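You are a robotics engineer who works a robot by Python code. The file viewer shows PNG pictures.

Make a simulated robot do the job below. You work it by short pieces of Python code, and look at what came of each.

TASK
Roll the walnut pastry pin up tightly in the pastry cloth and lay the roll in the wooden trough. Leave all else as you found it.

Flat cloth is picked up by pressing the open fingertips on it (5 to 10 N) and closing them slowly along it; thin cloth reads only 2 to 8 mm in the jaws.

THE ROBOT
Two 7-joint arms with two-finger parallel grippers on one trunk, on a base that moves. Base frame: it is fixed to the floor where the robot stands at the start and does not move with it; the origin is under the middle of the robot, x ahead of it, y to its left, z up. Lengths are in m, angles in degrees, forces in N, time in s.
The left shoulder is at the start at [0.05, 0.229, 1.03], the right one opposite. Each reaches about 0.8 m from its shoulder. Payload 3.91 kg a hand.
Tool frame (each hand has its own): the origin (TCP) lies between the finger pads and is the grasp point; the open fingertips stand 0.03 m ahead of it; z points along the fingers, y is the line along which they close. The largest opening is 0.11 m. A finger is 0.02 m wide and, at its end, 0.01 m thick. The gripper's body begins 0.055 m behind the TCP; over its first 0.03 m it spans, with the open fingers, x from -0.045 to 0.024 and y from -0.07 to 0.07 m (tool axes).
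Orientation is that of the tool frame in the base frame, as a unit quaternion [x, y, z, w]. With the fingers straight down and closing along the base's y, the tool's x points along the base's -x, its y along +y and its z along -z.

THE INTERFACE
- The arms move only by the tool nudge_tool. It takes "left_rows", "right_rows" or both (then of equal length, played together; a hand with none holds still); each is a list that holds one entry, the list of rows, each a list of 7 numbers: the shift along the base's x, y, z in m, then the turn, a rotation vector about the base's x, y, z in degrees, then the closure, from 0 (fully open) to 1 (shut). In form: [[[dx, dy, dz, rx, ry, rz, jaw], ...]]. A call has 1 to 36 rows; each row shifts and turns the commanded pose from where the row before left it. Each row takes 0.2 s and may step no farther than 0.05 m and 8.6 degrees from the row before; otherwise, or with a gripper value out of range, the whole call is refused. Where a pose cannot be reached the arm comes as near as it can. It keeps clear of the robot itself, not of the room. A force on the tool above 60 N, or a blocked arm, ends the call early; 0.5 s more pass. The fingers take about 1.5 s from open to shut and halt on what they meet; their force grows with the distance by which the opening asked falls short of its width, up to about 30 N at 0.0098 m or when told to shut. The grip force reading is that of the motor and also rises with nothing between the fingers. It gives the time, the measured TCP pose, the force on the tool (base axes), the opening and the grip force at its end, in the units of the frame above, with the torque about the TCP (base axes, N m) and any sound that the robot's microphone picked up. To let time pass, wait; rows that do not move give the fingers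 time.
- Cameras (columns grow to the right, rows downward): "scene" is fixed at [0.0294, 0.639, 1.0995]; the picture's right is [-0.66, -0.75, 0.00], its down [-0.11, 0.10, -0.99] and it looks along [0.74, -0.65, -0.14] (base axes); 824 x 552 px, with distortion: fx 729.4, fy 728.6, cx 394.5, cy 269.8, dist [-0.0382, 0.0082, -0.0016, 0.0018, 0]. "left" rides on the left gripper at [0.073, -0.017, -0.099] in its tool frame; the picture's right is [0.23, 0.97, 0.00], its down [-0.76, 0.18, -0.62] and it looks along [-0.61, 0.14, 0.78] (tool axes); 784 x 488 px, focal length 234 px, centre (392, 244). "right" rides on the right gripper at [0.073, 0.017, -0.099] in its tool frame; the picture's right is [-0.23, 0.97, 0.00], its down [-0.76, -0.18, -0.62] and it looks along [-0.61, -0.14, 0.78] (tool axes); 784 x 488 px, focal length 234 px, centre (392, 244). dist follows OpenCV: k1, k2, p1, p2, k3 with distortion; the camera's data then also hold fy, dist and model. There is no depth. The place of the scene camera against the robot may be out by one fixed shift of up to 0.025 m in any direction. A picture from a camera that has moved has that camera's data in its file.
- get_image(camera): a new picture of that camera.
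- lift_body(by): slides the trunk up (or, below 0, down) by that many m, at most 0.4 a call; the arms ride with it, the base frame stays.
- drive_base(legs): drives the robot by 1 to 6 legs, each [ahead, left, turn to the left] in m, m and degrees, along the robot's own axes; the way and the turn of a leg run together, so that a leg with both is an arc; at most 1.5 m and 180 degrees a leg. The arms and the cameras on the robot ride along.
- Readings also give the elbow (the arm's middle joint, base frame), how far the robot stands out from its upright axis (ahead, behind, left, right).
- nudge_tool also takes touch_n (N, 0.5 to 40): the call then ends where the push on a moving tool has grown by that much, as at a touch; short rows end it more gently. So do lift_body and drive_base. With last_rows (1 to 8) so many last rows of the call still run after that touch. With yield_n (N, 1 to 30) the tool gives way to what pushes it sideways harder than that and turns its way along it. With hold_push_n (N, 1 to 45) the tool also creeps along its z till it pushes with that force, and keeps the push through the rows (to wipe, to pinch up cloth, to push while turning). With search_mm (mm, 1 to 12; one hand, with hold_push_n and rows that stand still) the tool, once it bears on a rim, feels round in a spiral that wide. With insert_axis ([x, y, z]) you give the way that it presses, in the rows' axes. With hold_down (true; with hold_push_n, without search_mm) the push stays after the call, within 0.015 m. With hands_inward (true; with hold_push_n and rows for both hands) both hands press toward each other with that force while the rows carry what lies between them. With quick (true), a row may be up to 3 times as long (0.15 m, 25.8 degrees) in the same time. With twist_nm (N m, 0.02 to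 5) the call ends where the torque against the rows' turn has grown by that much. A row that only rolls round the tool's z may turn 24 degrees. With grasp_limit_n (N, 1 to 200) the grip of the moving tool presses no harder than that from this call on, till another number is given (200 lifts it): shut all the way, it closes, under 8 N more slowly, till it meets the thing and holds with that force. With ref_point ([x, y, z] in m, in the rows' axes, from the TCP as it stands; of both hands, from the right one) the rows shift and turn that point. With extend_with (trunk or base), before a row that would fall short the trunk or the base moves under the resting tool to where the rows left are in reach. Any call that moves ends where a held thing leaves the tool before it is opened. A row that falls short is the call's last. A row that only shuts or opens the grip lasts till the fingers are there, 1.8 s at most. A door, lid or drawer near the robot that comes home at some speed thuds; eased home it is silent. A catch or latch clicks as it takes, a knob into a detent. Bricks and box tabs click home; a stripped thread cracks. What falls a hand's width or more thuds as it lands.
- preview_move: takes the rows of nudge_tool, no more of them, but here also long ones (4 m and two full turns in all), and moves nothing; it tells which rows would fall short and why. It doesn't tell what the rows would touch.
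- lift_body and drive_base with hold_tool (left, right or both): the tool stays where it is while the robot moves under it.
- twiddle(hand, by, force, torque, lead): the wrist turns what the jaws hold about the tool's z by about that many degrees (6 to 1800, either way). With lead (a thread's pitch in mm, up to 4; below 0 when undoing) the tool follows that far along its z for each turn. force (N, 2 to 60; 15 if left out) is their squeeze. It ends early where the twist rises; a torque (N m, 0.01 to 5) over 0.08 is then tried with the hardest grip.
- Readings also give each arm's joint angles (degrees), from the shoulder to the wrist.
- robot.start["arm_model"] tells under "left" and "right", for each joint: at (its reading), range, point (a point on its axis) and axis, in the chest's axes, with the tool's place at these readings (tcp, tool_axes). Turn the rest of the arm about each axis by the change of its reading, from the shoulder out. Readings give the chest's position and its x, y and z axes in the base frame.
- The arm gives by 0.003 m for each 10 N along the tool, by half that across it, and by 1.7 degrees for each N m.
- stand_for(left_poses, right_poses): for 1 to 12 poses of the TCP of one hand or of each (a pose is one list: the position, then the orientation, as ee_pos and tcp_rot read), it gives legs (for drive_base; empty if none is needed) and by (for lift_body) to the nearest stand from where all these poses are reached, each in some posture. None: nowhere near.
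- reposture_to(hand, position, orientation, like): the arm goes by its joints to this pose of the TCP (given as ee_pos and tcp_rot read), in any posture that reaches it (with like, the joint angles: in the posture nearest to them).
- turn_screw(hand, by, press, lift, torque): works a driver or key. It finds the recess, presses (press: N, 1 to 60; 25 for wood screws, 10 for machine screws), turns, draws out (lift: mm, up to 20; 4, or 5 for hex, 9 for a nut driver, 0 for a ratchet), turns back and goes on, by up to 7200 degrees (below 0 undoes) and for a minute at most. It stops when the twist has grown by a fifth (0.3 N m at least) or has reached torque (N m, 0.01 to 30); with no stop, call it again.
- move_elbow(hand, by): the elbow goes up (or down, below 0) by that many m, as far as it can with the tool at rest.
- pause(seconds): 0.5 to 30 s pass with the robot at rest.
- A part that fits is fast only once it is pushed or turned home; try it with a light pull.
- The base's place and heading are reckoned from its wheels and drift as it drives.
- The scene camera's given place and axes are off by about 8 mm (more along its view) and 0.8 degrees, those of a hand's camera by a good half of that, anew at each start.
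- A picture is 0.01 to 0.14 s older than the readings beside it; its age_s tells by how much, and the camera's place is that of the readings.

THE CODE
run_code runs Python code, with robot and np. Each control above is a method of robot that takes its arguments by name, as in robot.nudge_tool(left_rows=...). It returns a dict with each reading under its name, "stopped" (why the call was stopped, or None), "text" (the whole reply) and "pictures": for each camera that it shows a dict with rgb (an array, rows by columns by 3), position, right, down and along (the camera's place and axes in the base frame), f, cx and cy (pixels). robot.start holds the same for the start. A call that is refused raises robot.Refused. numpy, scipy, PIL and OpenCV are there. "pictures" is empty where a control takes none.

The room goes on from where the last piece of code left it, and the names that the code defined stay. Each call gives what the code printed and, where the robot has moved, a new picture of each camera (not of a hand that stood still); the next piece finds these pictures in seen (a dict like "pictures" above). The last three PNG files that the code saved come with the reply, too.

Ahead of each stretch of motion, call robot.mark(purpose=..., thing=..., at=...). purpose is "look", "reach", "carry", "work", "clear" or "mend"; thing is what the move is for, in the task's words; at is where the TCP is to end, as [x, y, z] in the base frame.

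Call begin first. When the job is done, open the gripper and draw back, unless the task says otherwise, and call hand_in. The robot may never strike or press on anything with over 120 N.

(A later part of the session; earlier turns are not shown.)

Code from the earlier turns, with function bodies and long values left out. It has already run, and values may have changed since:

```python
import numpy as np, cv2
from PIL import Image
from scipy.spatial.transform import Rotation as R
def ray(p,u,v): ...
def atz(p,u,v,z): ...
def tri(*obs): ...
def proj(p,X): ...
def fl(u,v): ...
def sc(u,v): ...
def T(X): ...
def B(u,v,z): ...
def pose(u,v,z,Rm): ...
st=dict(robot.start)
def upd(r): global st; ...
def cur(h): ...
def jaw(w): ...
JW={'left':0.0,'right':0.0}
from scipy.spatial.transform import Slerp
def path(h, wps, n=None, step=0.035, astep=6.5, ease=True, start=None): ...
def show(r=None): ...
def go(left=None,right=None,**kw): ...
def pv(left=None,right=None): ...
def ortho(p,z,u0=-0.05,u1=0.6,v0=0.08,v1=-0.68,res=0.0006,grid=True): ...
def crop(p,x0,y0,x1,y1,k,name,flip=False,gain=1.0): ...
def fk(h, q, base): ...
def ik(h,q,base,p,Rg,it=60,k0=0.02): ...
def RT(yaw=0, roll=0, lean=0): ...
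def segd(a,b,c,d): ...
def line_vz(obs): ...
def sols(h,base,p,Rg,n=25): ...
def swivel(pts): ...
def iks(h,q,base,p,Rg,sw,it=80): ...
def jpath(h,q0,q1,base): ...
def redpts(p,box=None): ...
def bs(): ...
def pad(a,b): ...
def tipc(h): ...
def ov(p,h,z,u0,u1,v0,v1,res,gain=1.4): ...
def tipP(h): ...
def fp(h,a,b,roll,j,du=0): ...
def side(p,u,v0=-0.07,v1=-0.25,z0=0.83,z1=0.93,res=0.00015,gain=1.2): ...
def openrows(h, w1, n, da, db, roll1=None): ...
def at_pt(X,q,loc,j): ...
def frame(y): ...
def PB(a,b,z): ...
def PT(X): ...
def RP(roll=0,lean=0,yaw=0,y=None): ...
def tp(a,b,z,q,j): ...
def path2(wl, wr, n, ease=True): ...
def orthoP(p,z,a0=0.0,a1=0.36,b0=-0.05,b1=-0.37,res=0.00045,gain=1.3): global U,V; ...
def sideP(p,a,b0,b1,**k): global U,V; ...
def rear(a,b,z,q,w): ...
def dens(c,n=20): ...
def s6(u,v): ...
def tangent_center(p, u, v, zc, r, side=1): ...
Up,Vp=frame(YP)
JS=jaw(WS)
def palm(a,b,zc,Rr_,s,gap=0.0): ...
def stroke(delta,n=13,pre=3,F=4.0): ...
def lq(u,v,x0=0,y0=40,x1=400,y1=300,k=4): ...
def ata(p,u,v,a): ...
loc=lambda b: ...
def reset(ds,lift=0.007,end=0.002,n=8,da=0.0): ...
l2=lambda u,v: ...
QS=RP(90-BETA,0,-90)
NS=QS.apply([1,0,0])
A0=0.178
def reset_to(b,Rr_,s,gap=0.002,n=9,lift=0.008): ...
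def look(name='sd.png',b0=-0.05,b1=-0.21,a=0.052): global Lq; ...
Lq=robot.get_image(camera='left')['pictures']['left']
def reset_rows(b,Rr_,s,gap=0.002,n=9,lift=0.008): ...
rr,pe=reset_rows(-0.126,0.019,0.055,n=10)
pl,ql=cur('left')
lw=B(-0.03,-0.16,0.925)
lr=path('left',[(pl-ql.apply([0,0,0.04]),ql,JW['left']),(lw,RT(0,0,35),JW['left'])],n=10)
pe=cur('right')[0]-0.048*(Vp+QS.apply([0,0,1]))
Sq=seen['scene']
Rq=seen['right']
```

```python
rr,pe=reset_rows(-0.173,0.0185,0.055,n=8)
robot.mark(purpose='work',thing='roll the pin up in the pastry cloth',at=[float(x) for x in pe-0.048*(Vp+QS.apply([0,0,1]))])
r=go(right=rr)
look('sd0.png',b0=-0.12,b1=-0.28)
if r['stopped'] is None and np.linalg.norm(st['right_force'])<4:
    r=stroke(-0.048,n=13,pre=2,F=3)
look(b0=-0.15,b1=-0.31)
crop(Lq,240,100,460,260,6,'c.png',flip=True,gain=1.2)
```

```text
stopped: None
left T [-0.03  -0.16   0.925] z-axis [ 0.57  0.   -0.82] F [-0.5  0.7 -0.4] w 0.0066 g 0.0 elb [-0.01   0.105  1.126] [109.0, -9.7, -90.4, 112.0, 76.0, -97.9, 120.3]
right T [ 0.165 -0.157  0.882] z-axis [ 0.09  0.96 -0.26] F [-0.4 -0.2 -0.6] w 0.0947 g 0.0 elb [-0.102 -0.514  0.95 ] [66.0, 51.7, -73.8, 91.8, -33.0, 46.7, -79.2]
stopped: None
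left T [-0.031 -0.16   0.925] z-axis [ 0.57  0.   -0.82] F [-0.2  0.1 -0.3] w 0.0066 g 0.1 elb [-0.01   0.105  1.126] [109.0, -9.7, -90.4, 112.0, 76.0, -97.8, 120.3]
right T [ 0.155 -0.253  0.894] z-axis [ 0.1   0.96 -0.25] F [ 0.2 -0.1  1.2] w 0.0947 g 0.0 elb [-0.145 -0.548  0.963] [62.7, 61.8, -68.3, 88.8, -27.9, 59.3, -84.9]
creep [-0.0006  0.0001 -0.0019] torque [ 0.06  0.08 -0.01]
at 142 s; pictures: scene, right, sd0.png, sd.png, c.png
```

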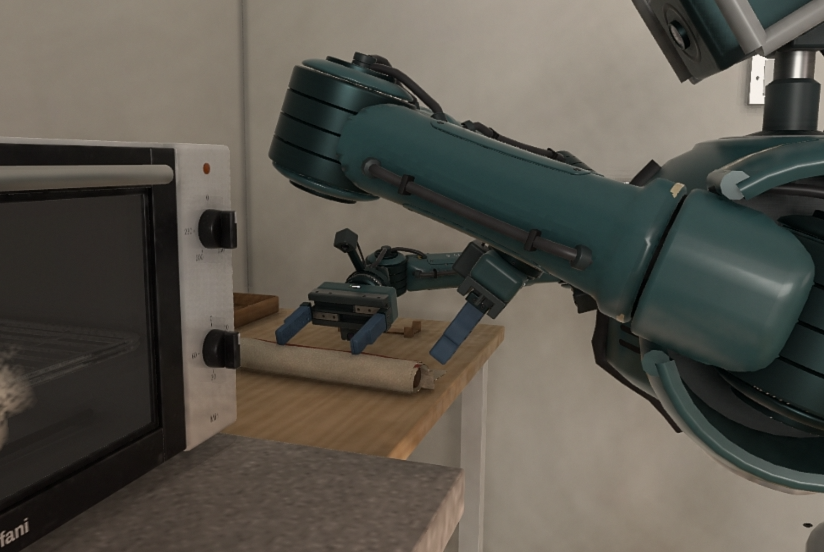

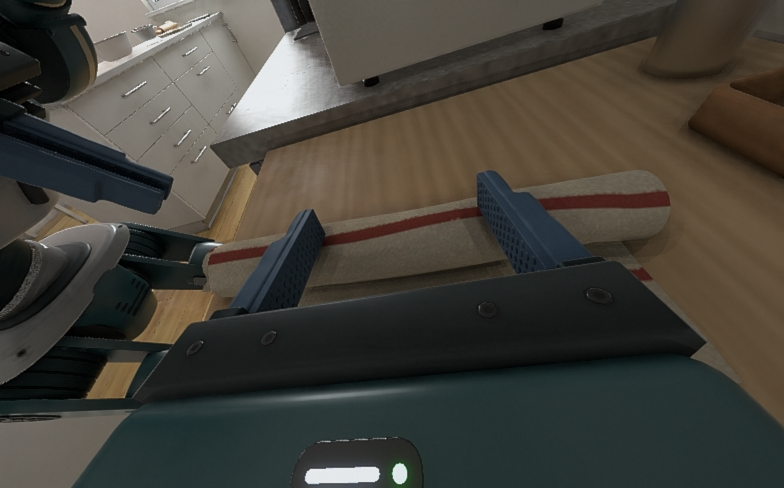

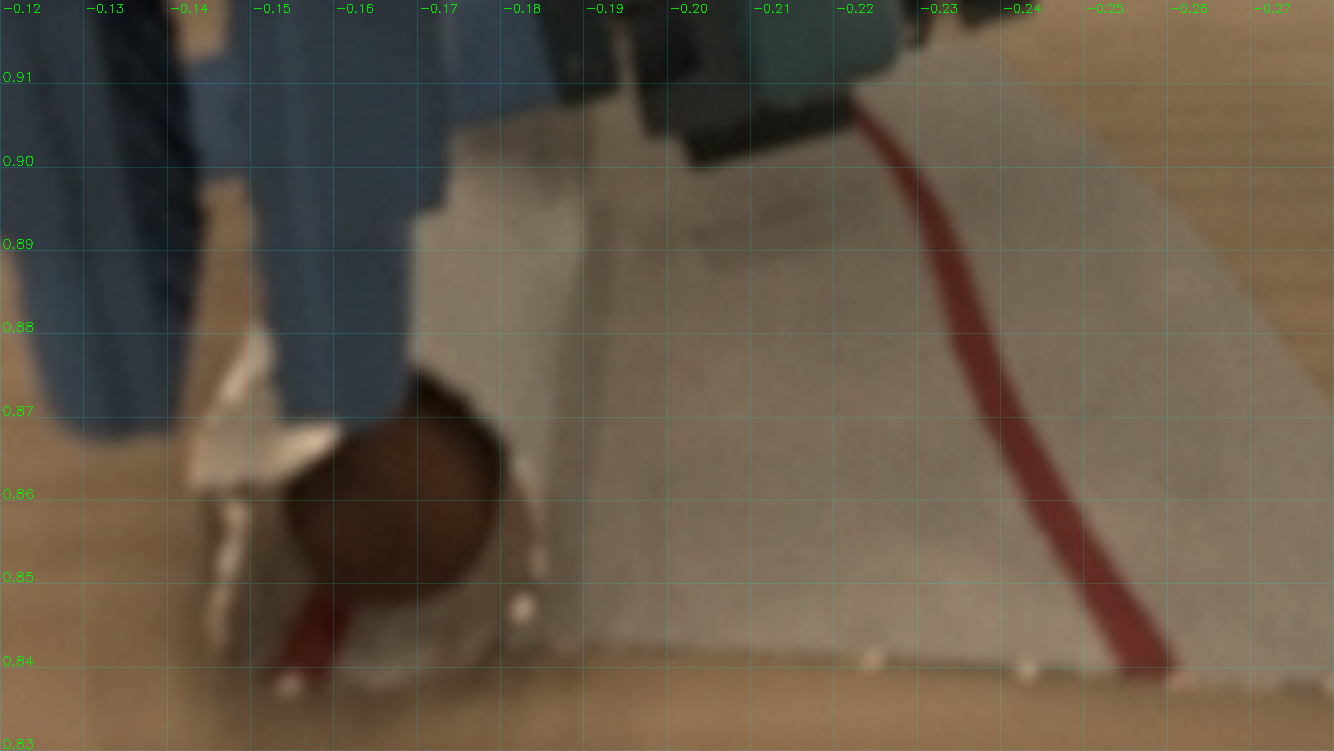

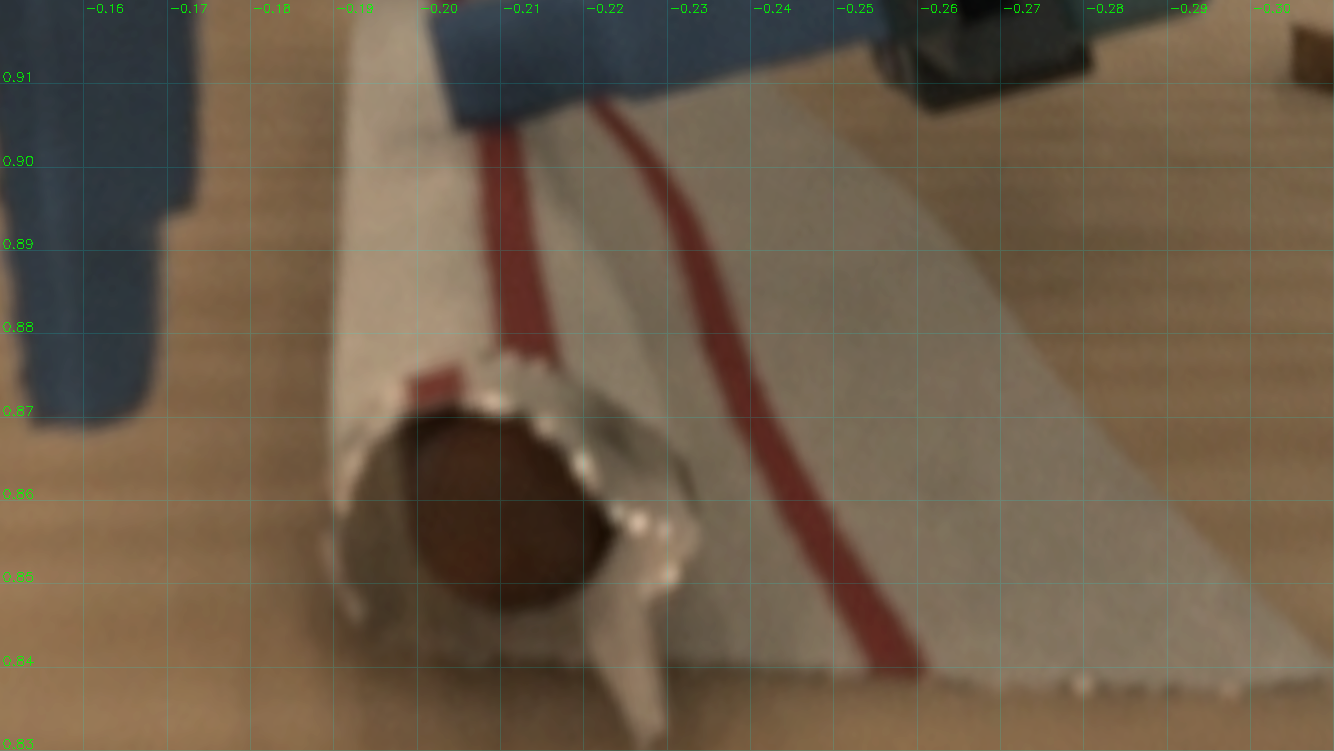

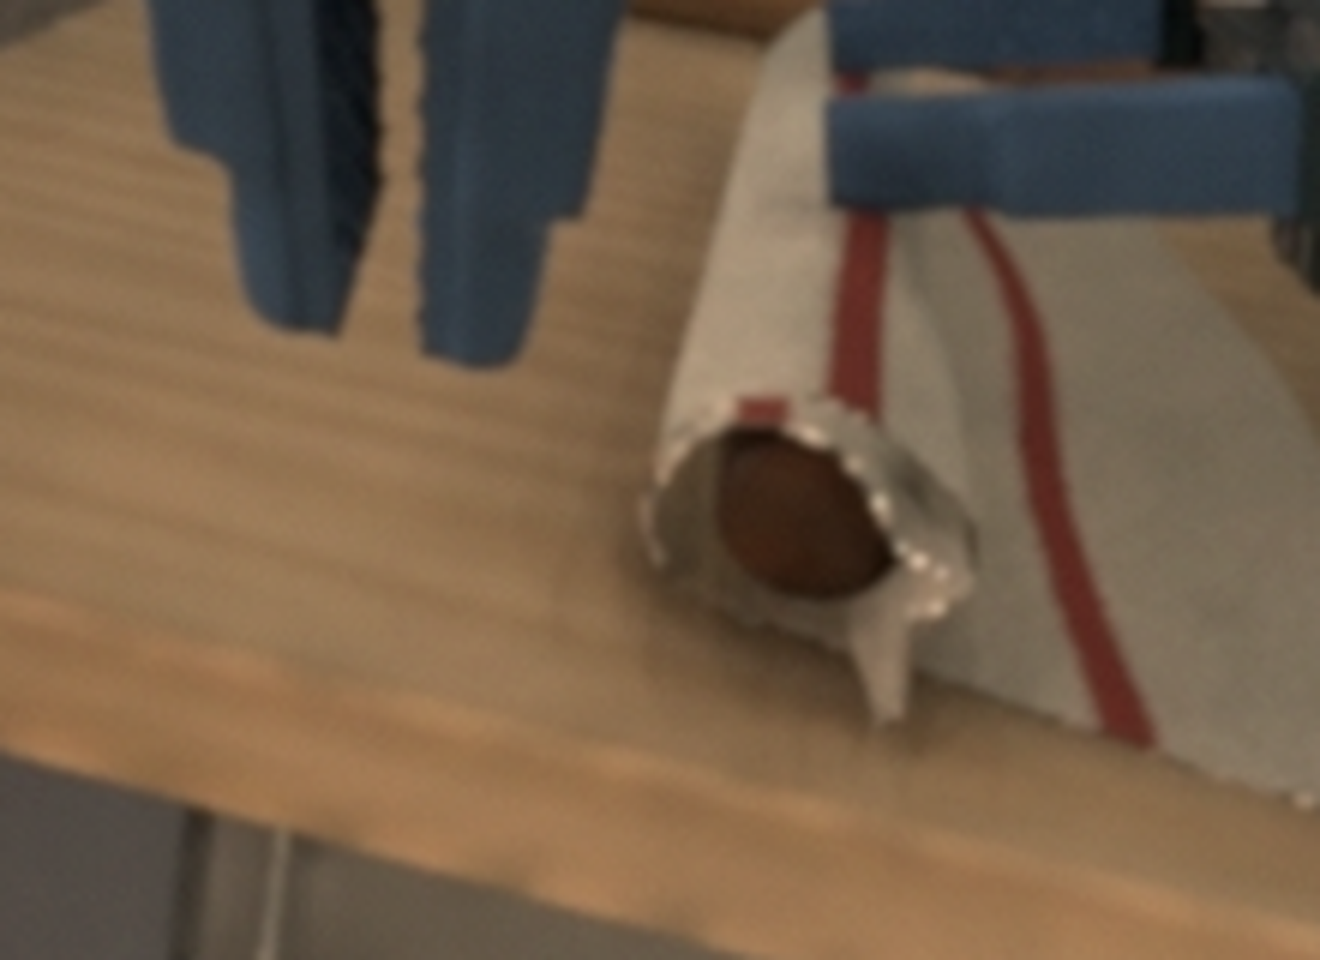

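```python
Sq=seen['scene'];Rq=seen['right']
crop(Sq,225,315,465,420,6,'c.png',gain=1.4)
Image.fromarray(orthoP(Rq,0.86,a0=0.0,a1=0.36,b0=-0.1,b1=-0.37)).save('o.png')
print(PT(tipP('right')),PT(Rq['position']))
```

```text
[ 0.1791 -0.2076  0.8866] [ 0.1957 -0.3146  0.9901]
at 142 s; pictures: c.png, o.png
```

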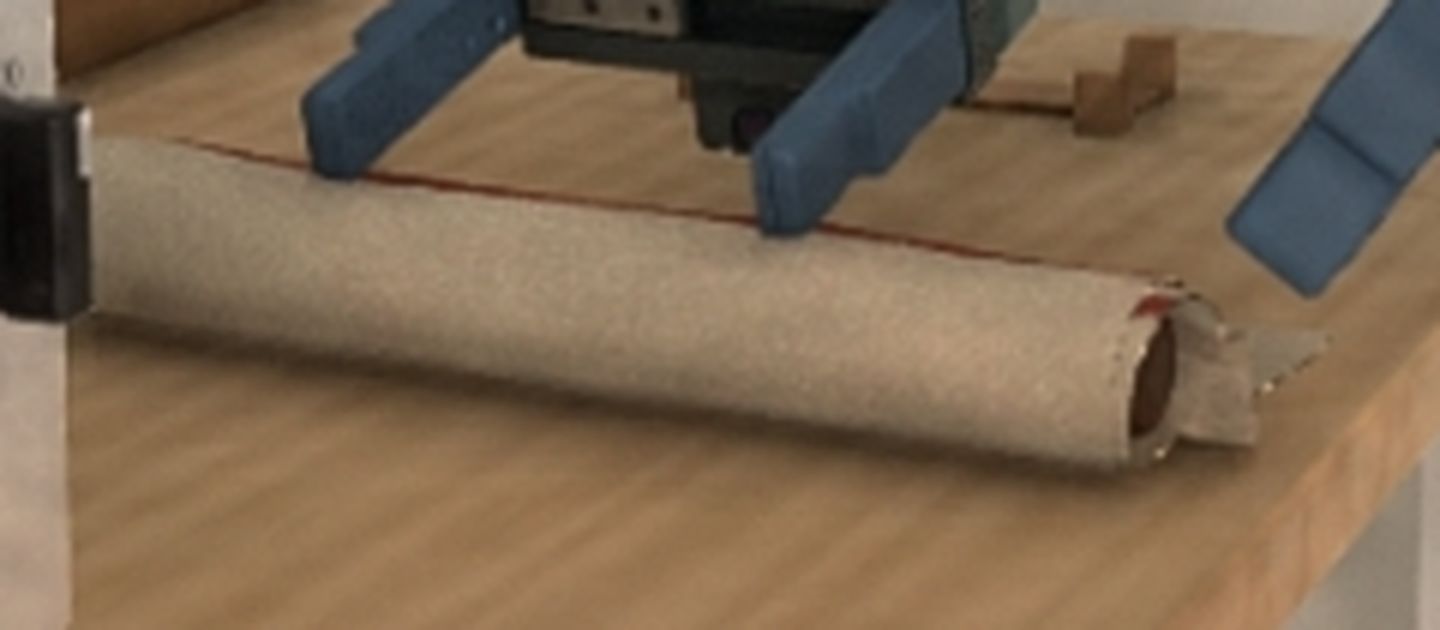

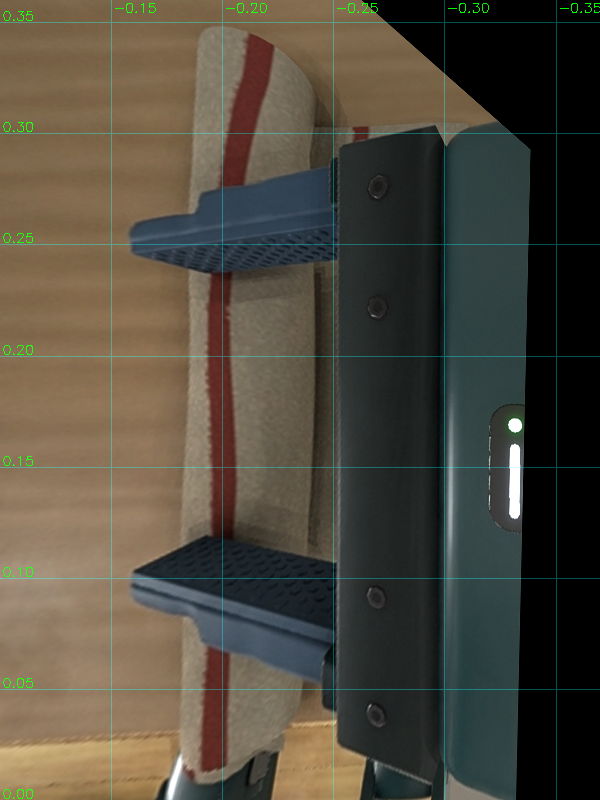

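```python
rr,pe=reset_rows(-0.212,0.019,0.056,n=8)
robot.mark(purpose='work',thing='roll the pin up in the pastry cloth',at=[float(x) for x in pe-0.046*(Vp+QS.apply([0,0,1]))])
r=go(right=rr)
look('sd0.png',b0=-0.16,b1=-0.32)
if r['stopped'] is None and np.linalg.norm(st['right_force'])<4:
    r=stroke(-0.046,n=13,pre=2,F=3)
look(b0=-0.19,b1=-0.35)
Rq=robot.get_image(camera='right')['pictures']['right']
Image.fromarray(orthoP(Rq,0.86,a0=0.0,a1=0.36,b0=-0.15,b1=-0.40)).save('o.png')
```

```text
stopped: None
left T [-0.03  -0.16   0.925] z-axis [ 0.57  0.   -0.82] F [ 0.1  0.5 -0.5] w 0.0066 g 0.0 elb [-0.01   0.105  1.126] [109.0, -9.7, -90.4, 112.0, 76.0, -97.9, 120.3]
right T [ 0.16  -0.195  0.883] z-axis [ 0.09  0.96 -0.26] F [-0.3  0.1  0. ] w 0.0947 g 0.1 elb [-0.116 -0.527  0.948] [62.9, 55.8, -69.8, 91.2, -32.2, 51.8, -80.8]
stopped: None
left T [-0.031 -0.16   0.925] z-axis [ 0.57  0.   -0.82] F [-0.1  0.2 -0.5] w 0.0066 g 0.0 elb [-0.01   0.105  1.126] [109.0, -9.7, -90.4, 112.0, 76.0, -97.8, 120.4]
right T [ 0.151 -0.287  0.888] z-axis [ 0.09  0.96 -0.26] F [0.1 0.3 2.1] w 0.0947 g 0.1 elb [-0.154 -0.552  0.961] [60.0, 64.2, -65.1, 86.0, -27.3, 64.6, -86.5]
creep [-0.0065 -0.0002 -0.0007] torque [0.02 0.02 0.02]
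at 147 s; pictures: scene, right, sd0.png, sd.png, o.png
```

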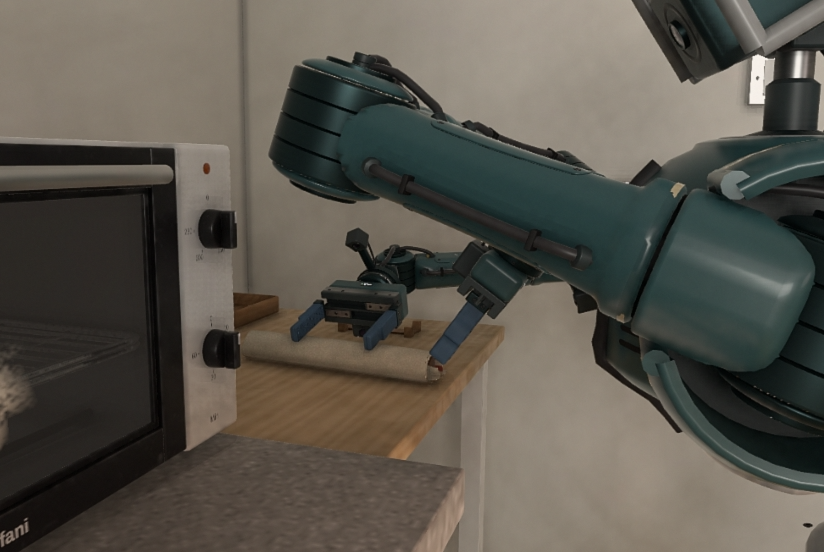

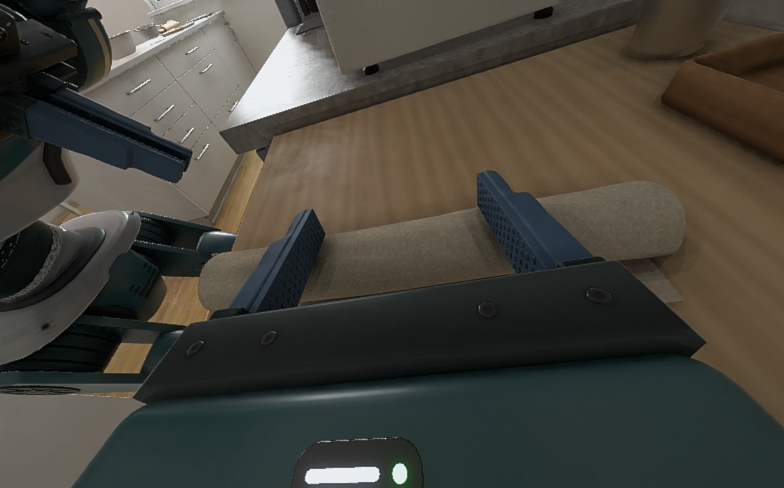

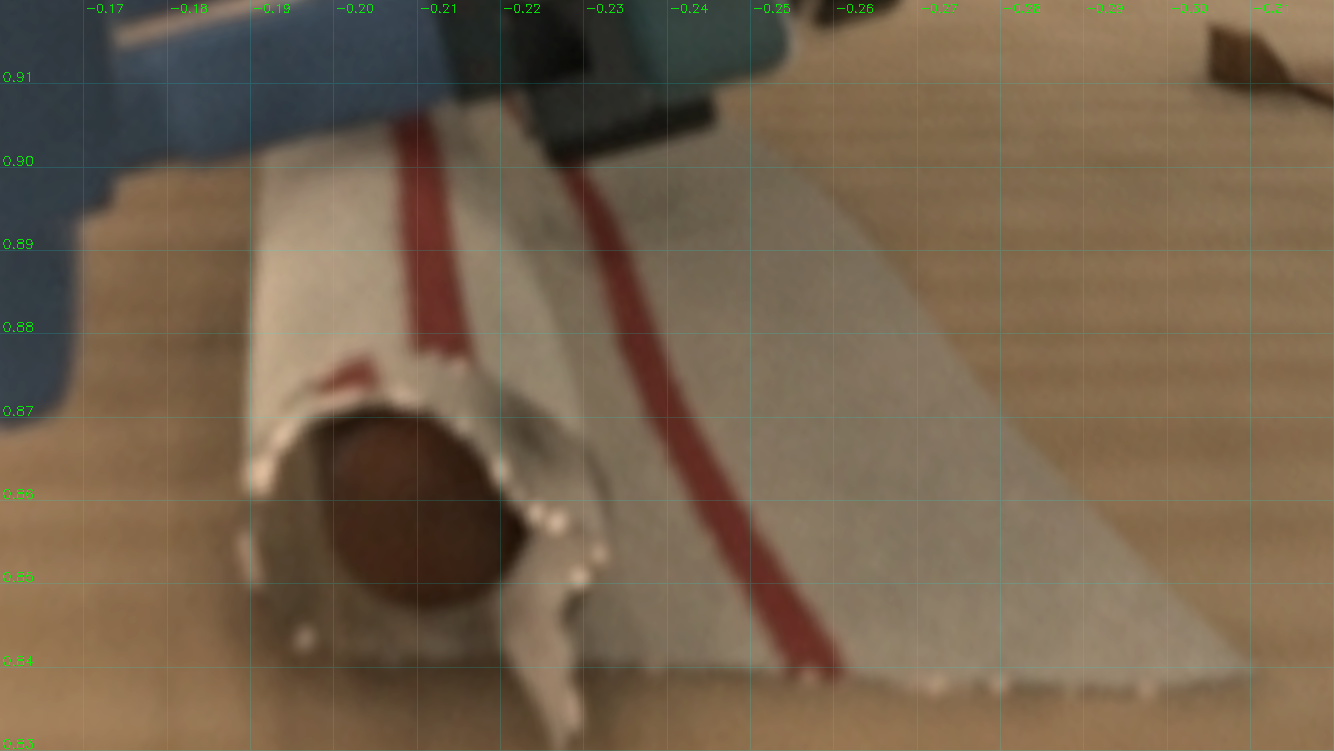

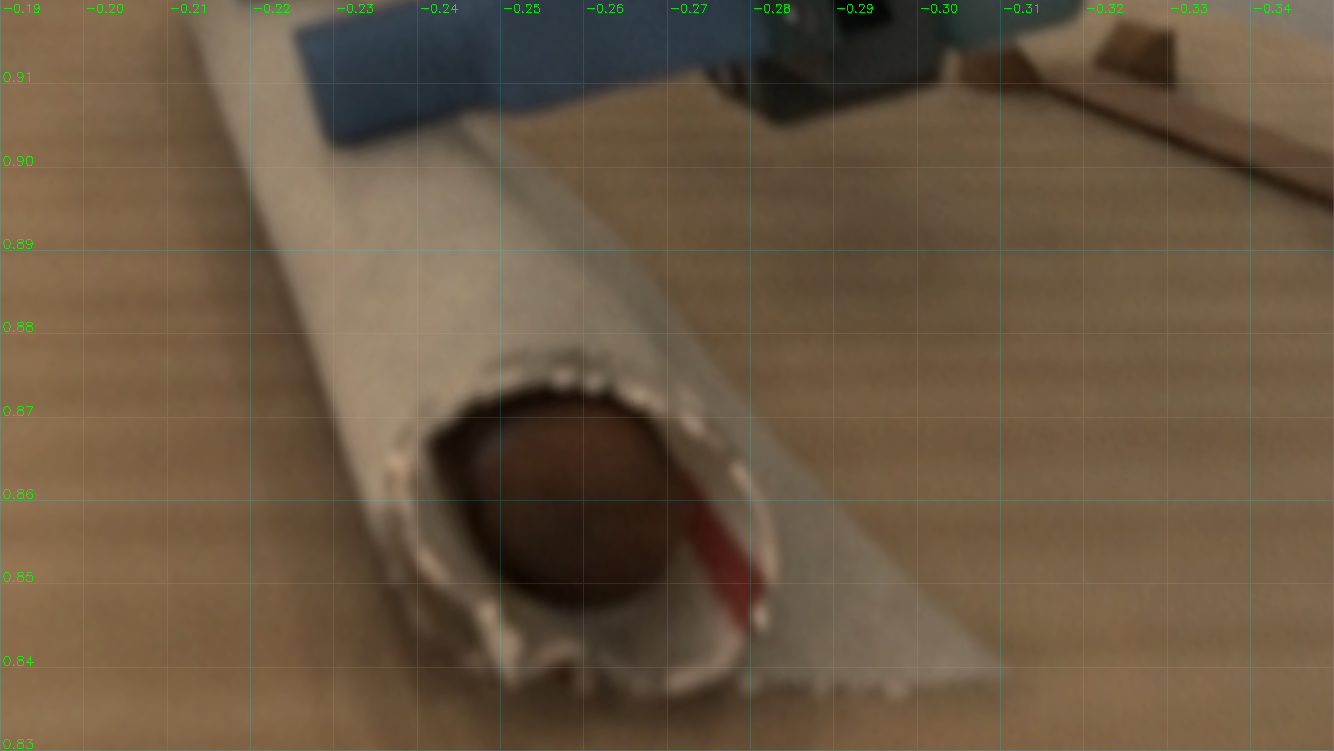

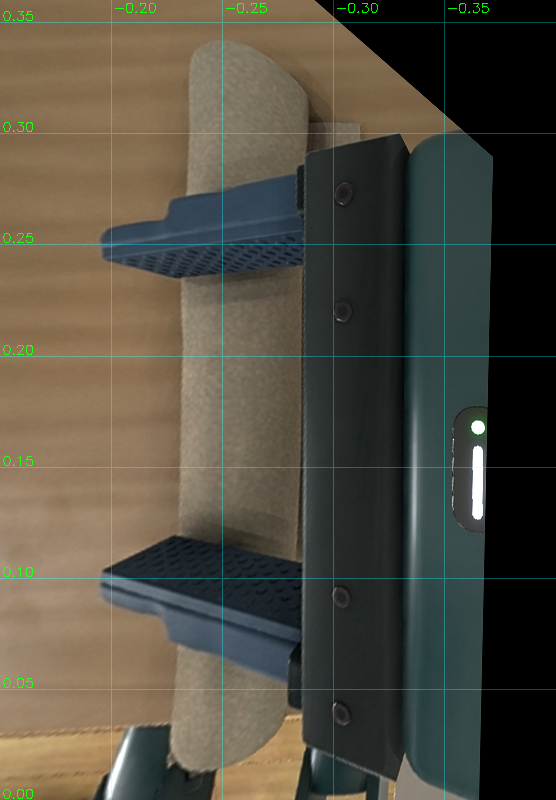

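```python
rr,pe=reset_rows(-0.259,0.019,0.056,n=8)
robot.mark(purpose='work',thing='roll the pin up in the pastry cloth',at=[float(x) for x in pe-0.045*(Vp+QS.apply([0,0,1]))])
r=go(right=rr)
look('sd0.png',b0=-0.19,b1=-0.35)
if r['stopped'] is None and np.linalg.norm(st['right_force'])<4:
    r=stroke(-0.045,n=13,pre=2,F=3)
look(b0=-0.22,b1=-0.38)
Rq=robot.get_image(camera='right')['pictures']['right']
Image.fromarray(orthoP(Rq,0.86,a0=0.0,a1=0.36,b0=-0.2,b1=-0.42)).save('o.png')
print(st['stands out'],st['trunk travel left (down, up)'],st['chest position'],st['chest axes'])
```

```text
stopped: None
left T [-0.03  -0.16   0.925] z-axis [ 0.57  0.   -0.82] F [0.1 0.4 0.4] w 0.0066 g 0.1 elb [-0.01   0.105  1.126] [109.0, -9.7, -90.4, 112.0, 76.0, -97.9, 120.3]
right T [ 0.155 -0.24   0.883] z-axis [ 0.09  0.96 -0.26] F [0.1 0.1 0.7] w 0.0947 g 0.1 elb [-0.137 -0.541  0.951] [60.0, 60.2, -65.8, 89.2, -30.4, 58.3, -83.5]
stopped: None
left T [-0.03  -0.16   0.925] z-axis [ 0.57  0.   -0.82] F [ 0.  -0.7 -0.6] w 0.0066 g 0.1 elb [-0.01   0.105  1.126] [109.0, -9.7, -90.4, 112.0, 76.0, -97.9, 120.3]
right T [ 0.147 -0.33   0.892] z-axis [ 0.09  0.96 -0.26] F [ 0.4 -1.1 -0.2] w 0.0947 g 0.0 elb [-0.168 -0.559  0.962] [57.9, 66.8, -61.9, 81.6, -26.3, 71.6, -88.7]
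creep [-0.0025 -0.     -0.0012] torque [0.02 0.03 0.  ]
[0.55, 0.295, 0.295, 0.569] [-0.249, 0.254] [0.2116, 0.0199, 1.0285] [[0.8493, 0.5279, 0.0001], [-0.5279, 0.8493, 0.0], [-0.0001, -0.0001, 1.0]]
at 153 s; pictures: scene, right, sd0.png, sd.png, o.png
```

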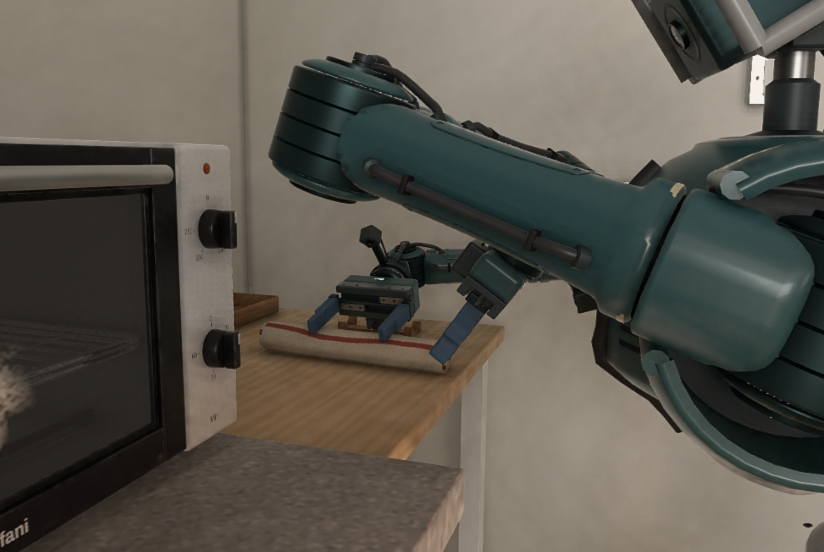

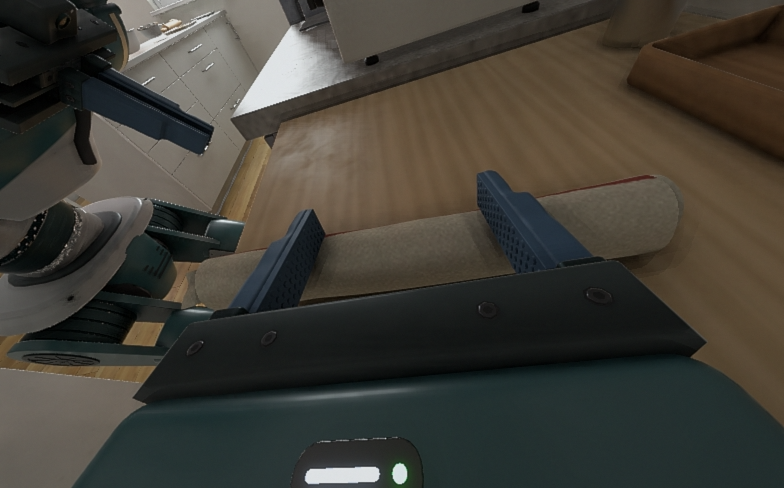

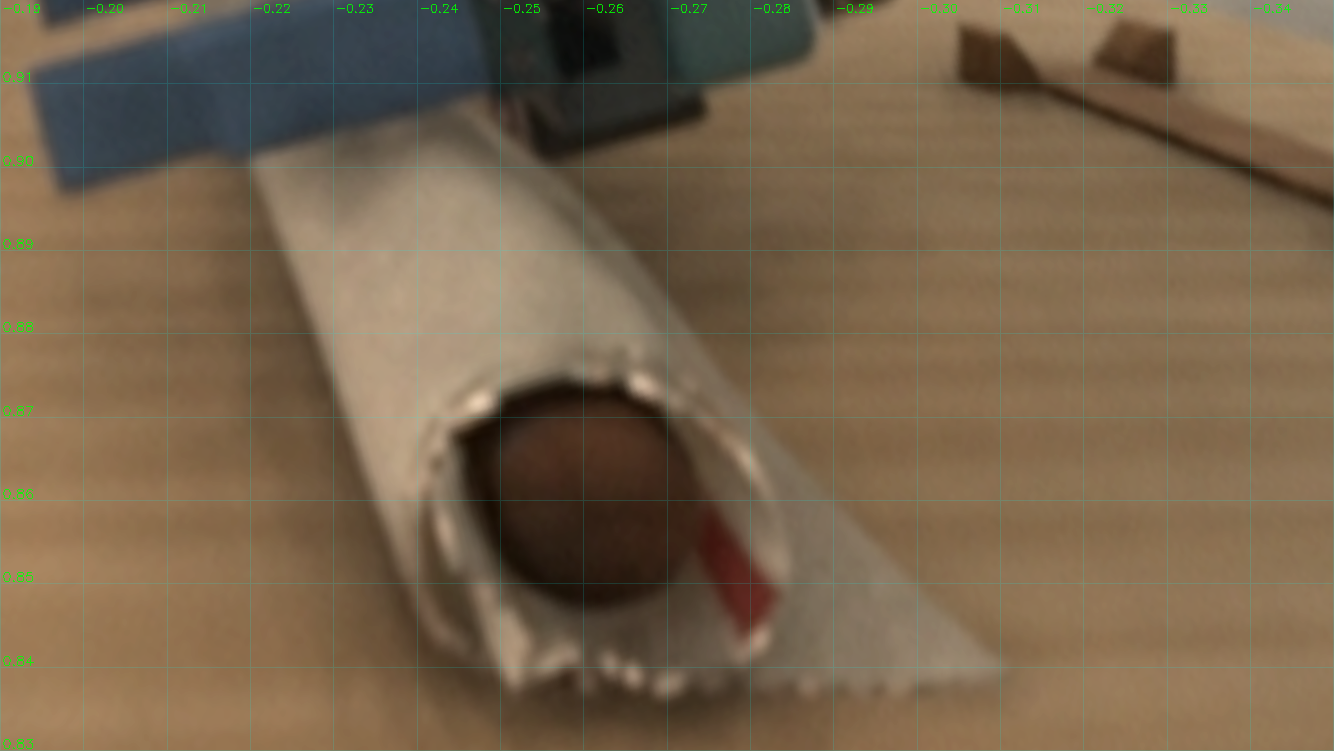

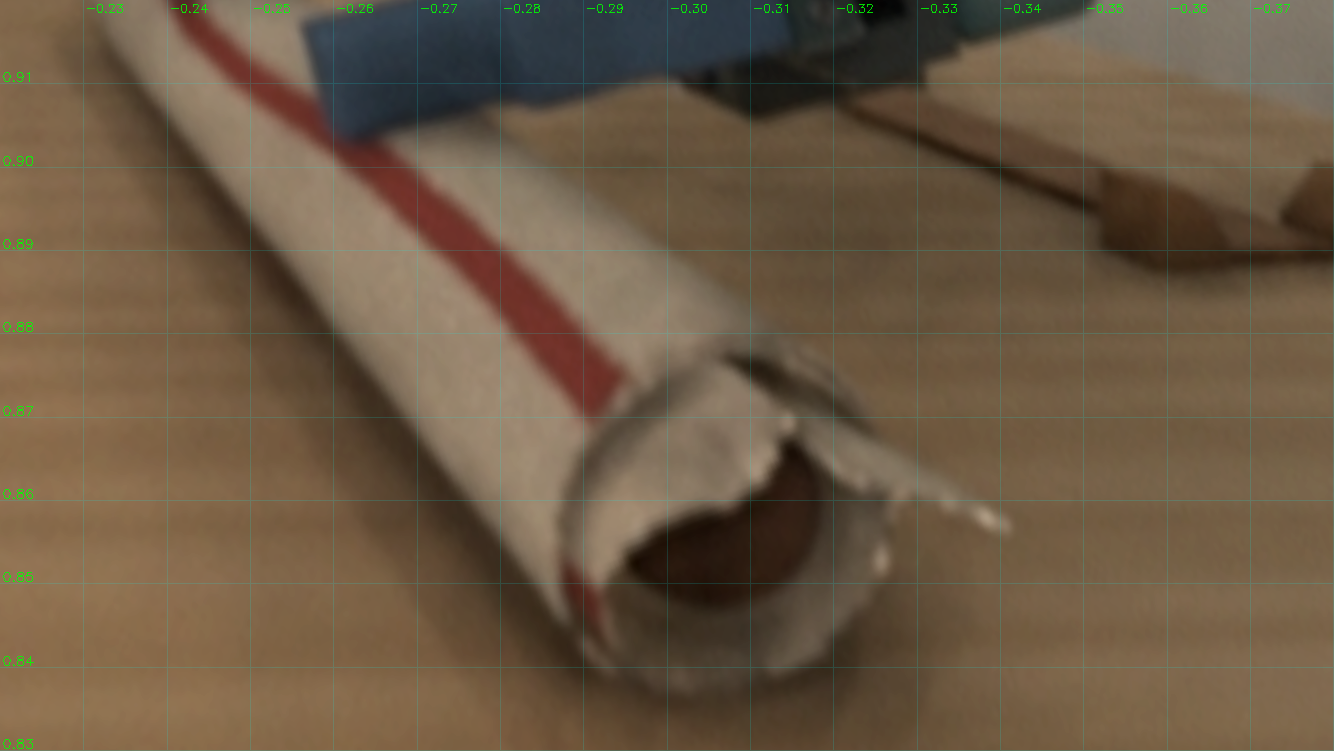

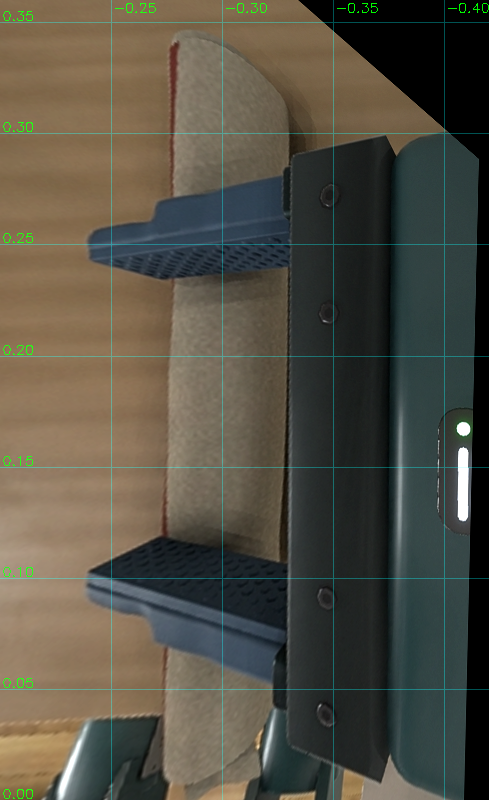

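```python
print(st['stops so far'],'|',st['stopped in leg 2'],'|',st['robot x, y, heading'],robot.start['stands out'])
print([j['range'] for j in robot.start['arm_model']['right']['joints']] if 'joints' in robot.start['arm_model']['right'] else robot.start['arm_model']['right'])
Sq=seen['scene']
Image.fromarray(Lq['rgb'][::-1,::-1]).resize((1568,976),Image.LANCZOS).save('l.png')
crop(Rq,540,0,784,200,5,'r.png',gain=1.6)
crop(Sq,220,270,520,390,5,'s.png',gain=1.4)
```

```text
1 | the robot was blocked (the scanner: something stands in the base's way); the commanded pose is now the measured one | [0.2076, 0.0199, 31.7] [0.439, 0.295, 0.51, 0.461]
{'at': [121.26, 36.45, -77.53, 108.44, -54.39, 109.11, -98.87], 'range': [[-66.0, 170.0], [-23.0, 147.0], [-147.0, 147.0], [2.0, 144.0], [-164.0, 164.0], [-115.0, 115.0], [-172.0, 172.0]], 'point': [[0.05, -0.1646, 0.0], [0.05, -0.229, 0.0], [0.114, -0.2843, 0.0388], [0.2708, -0.3975, 0.1391], [0.3004, -0.3142, 0.1816], [0.3303, -0.1239, 0.2487], [0.3303, -0.1238, 0.1937]], 'axis': [[0.0, -1.0, 0.0], [0.5189, 0.0, -0.8549], [0.6876, -0.5941, 0.4174], [-0.6163, -0.1737, 0.7681], [0.1466, 0.933, 0.3287], [-0.9879, 0.1551, 0.0005], [-0.0003, 0.0015, -1.0]], 'slides': [False, False, False, False, False, False, False], 'tcp': [0.3303, -0.1236, 0.0587], 'tool_axes': [[-1.0, 0.001, 0.0003], [0.001, 1.0, 0.0015], [-0.0003, 0.0015, -1.0]]}
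at 153 s; pictures: l.png, r.png, s.png
```

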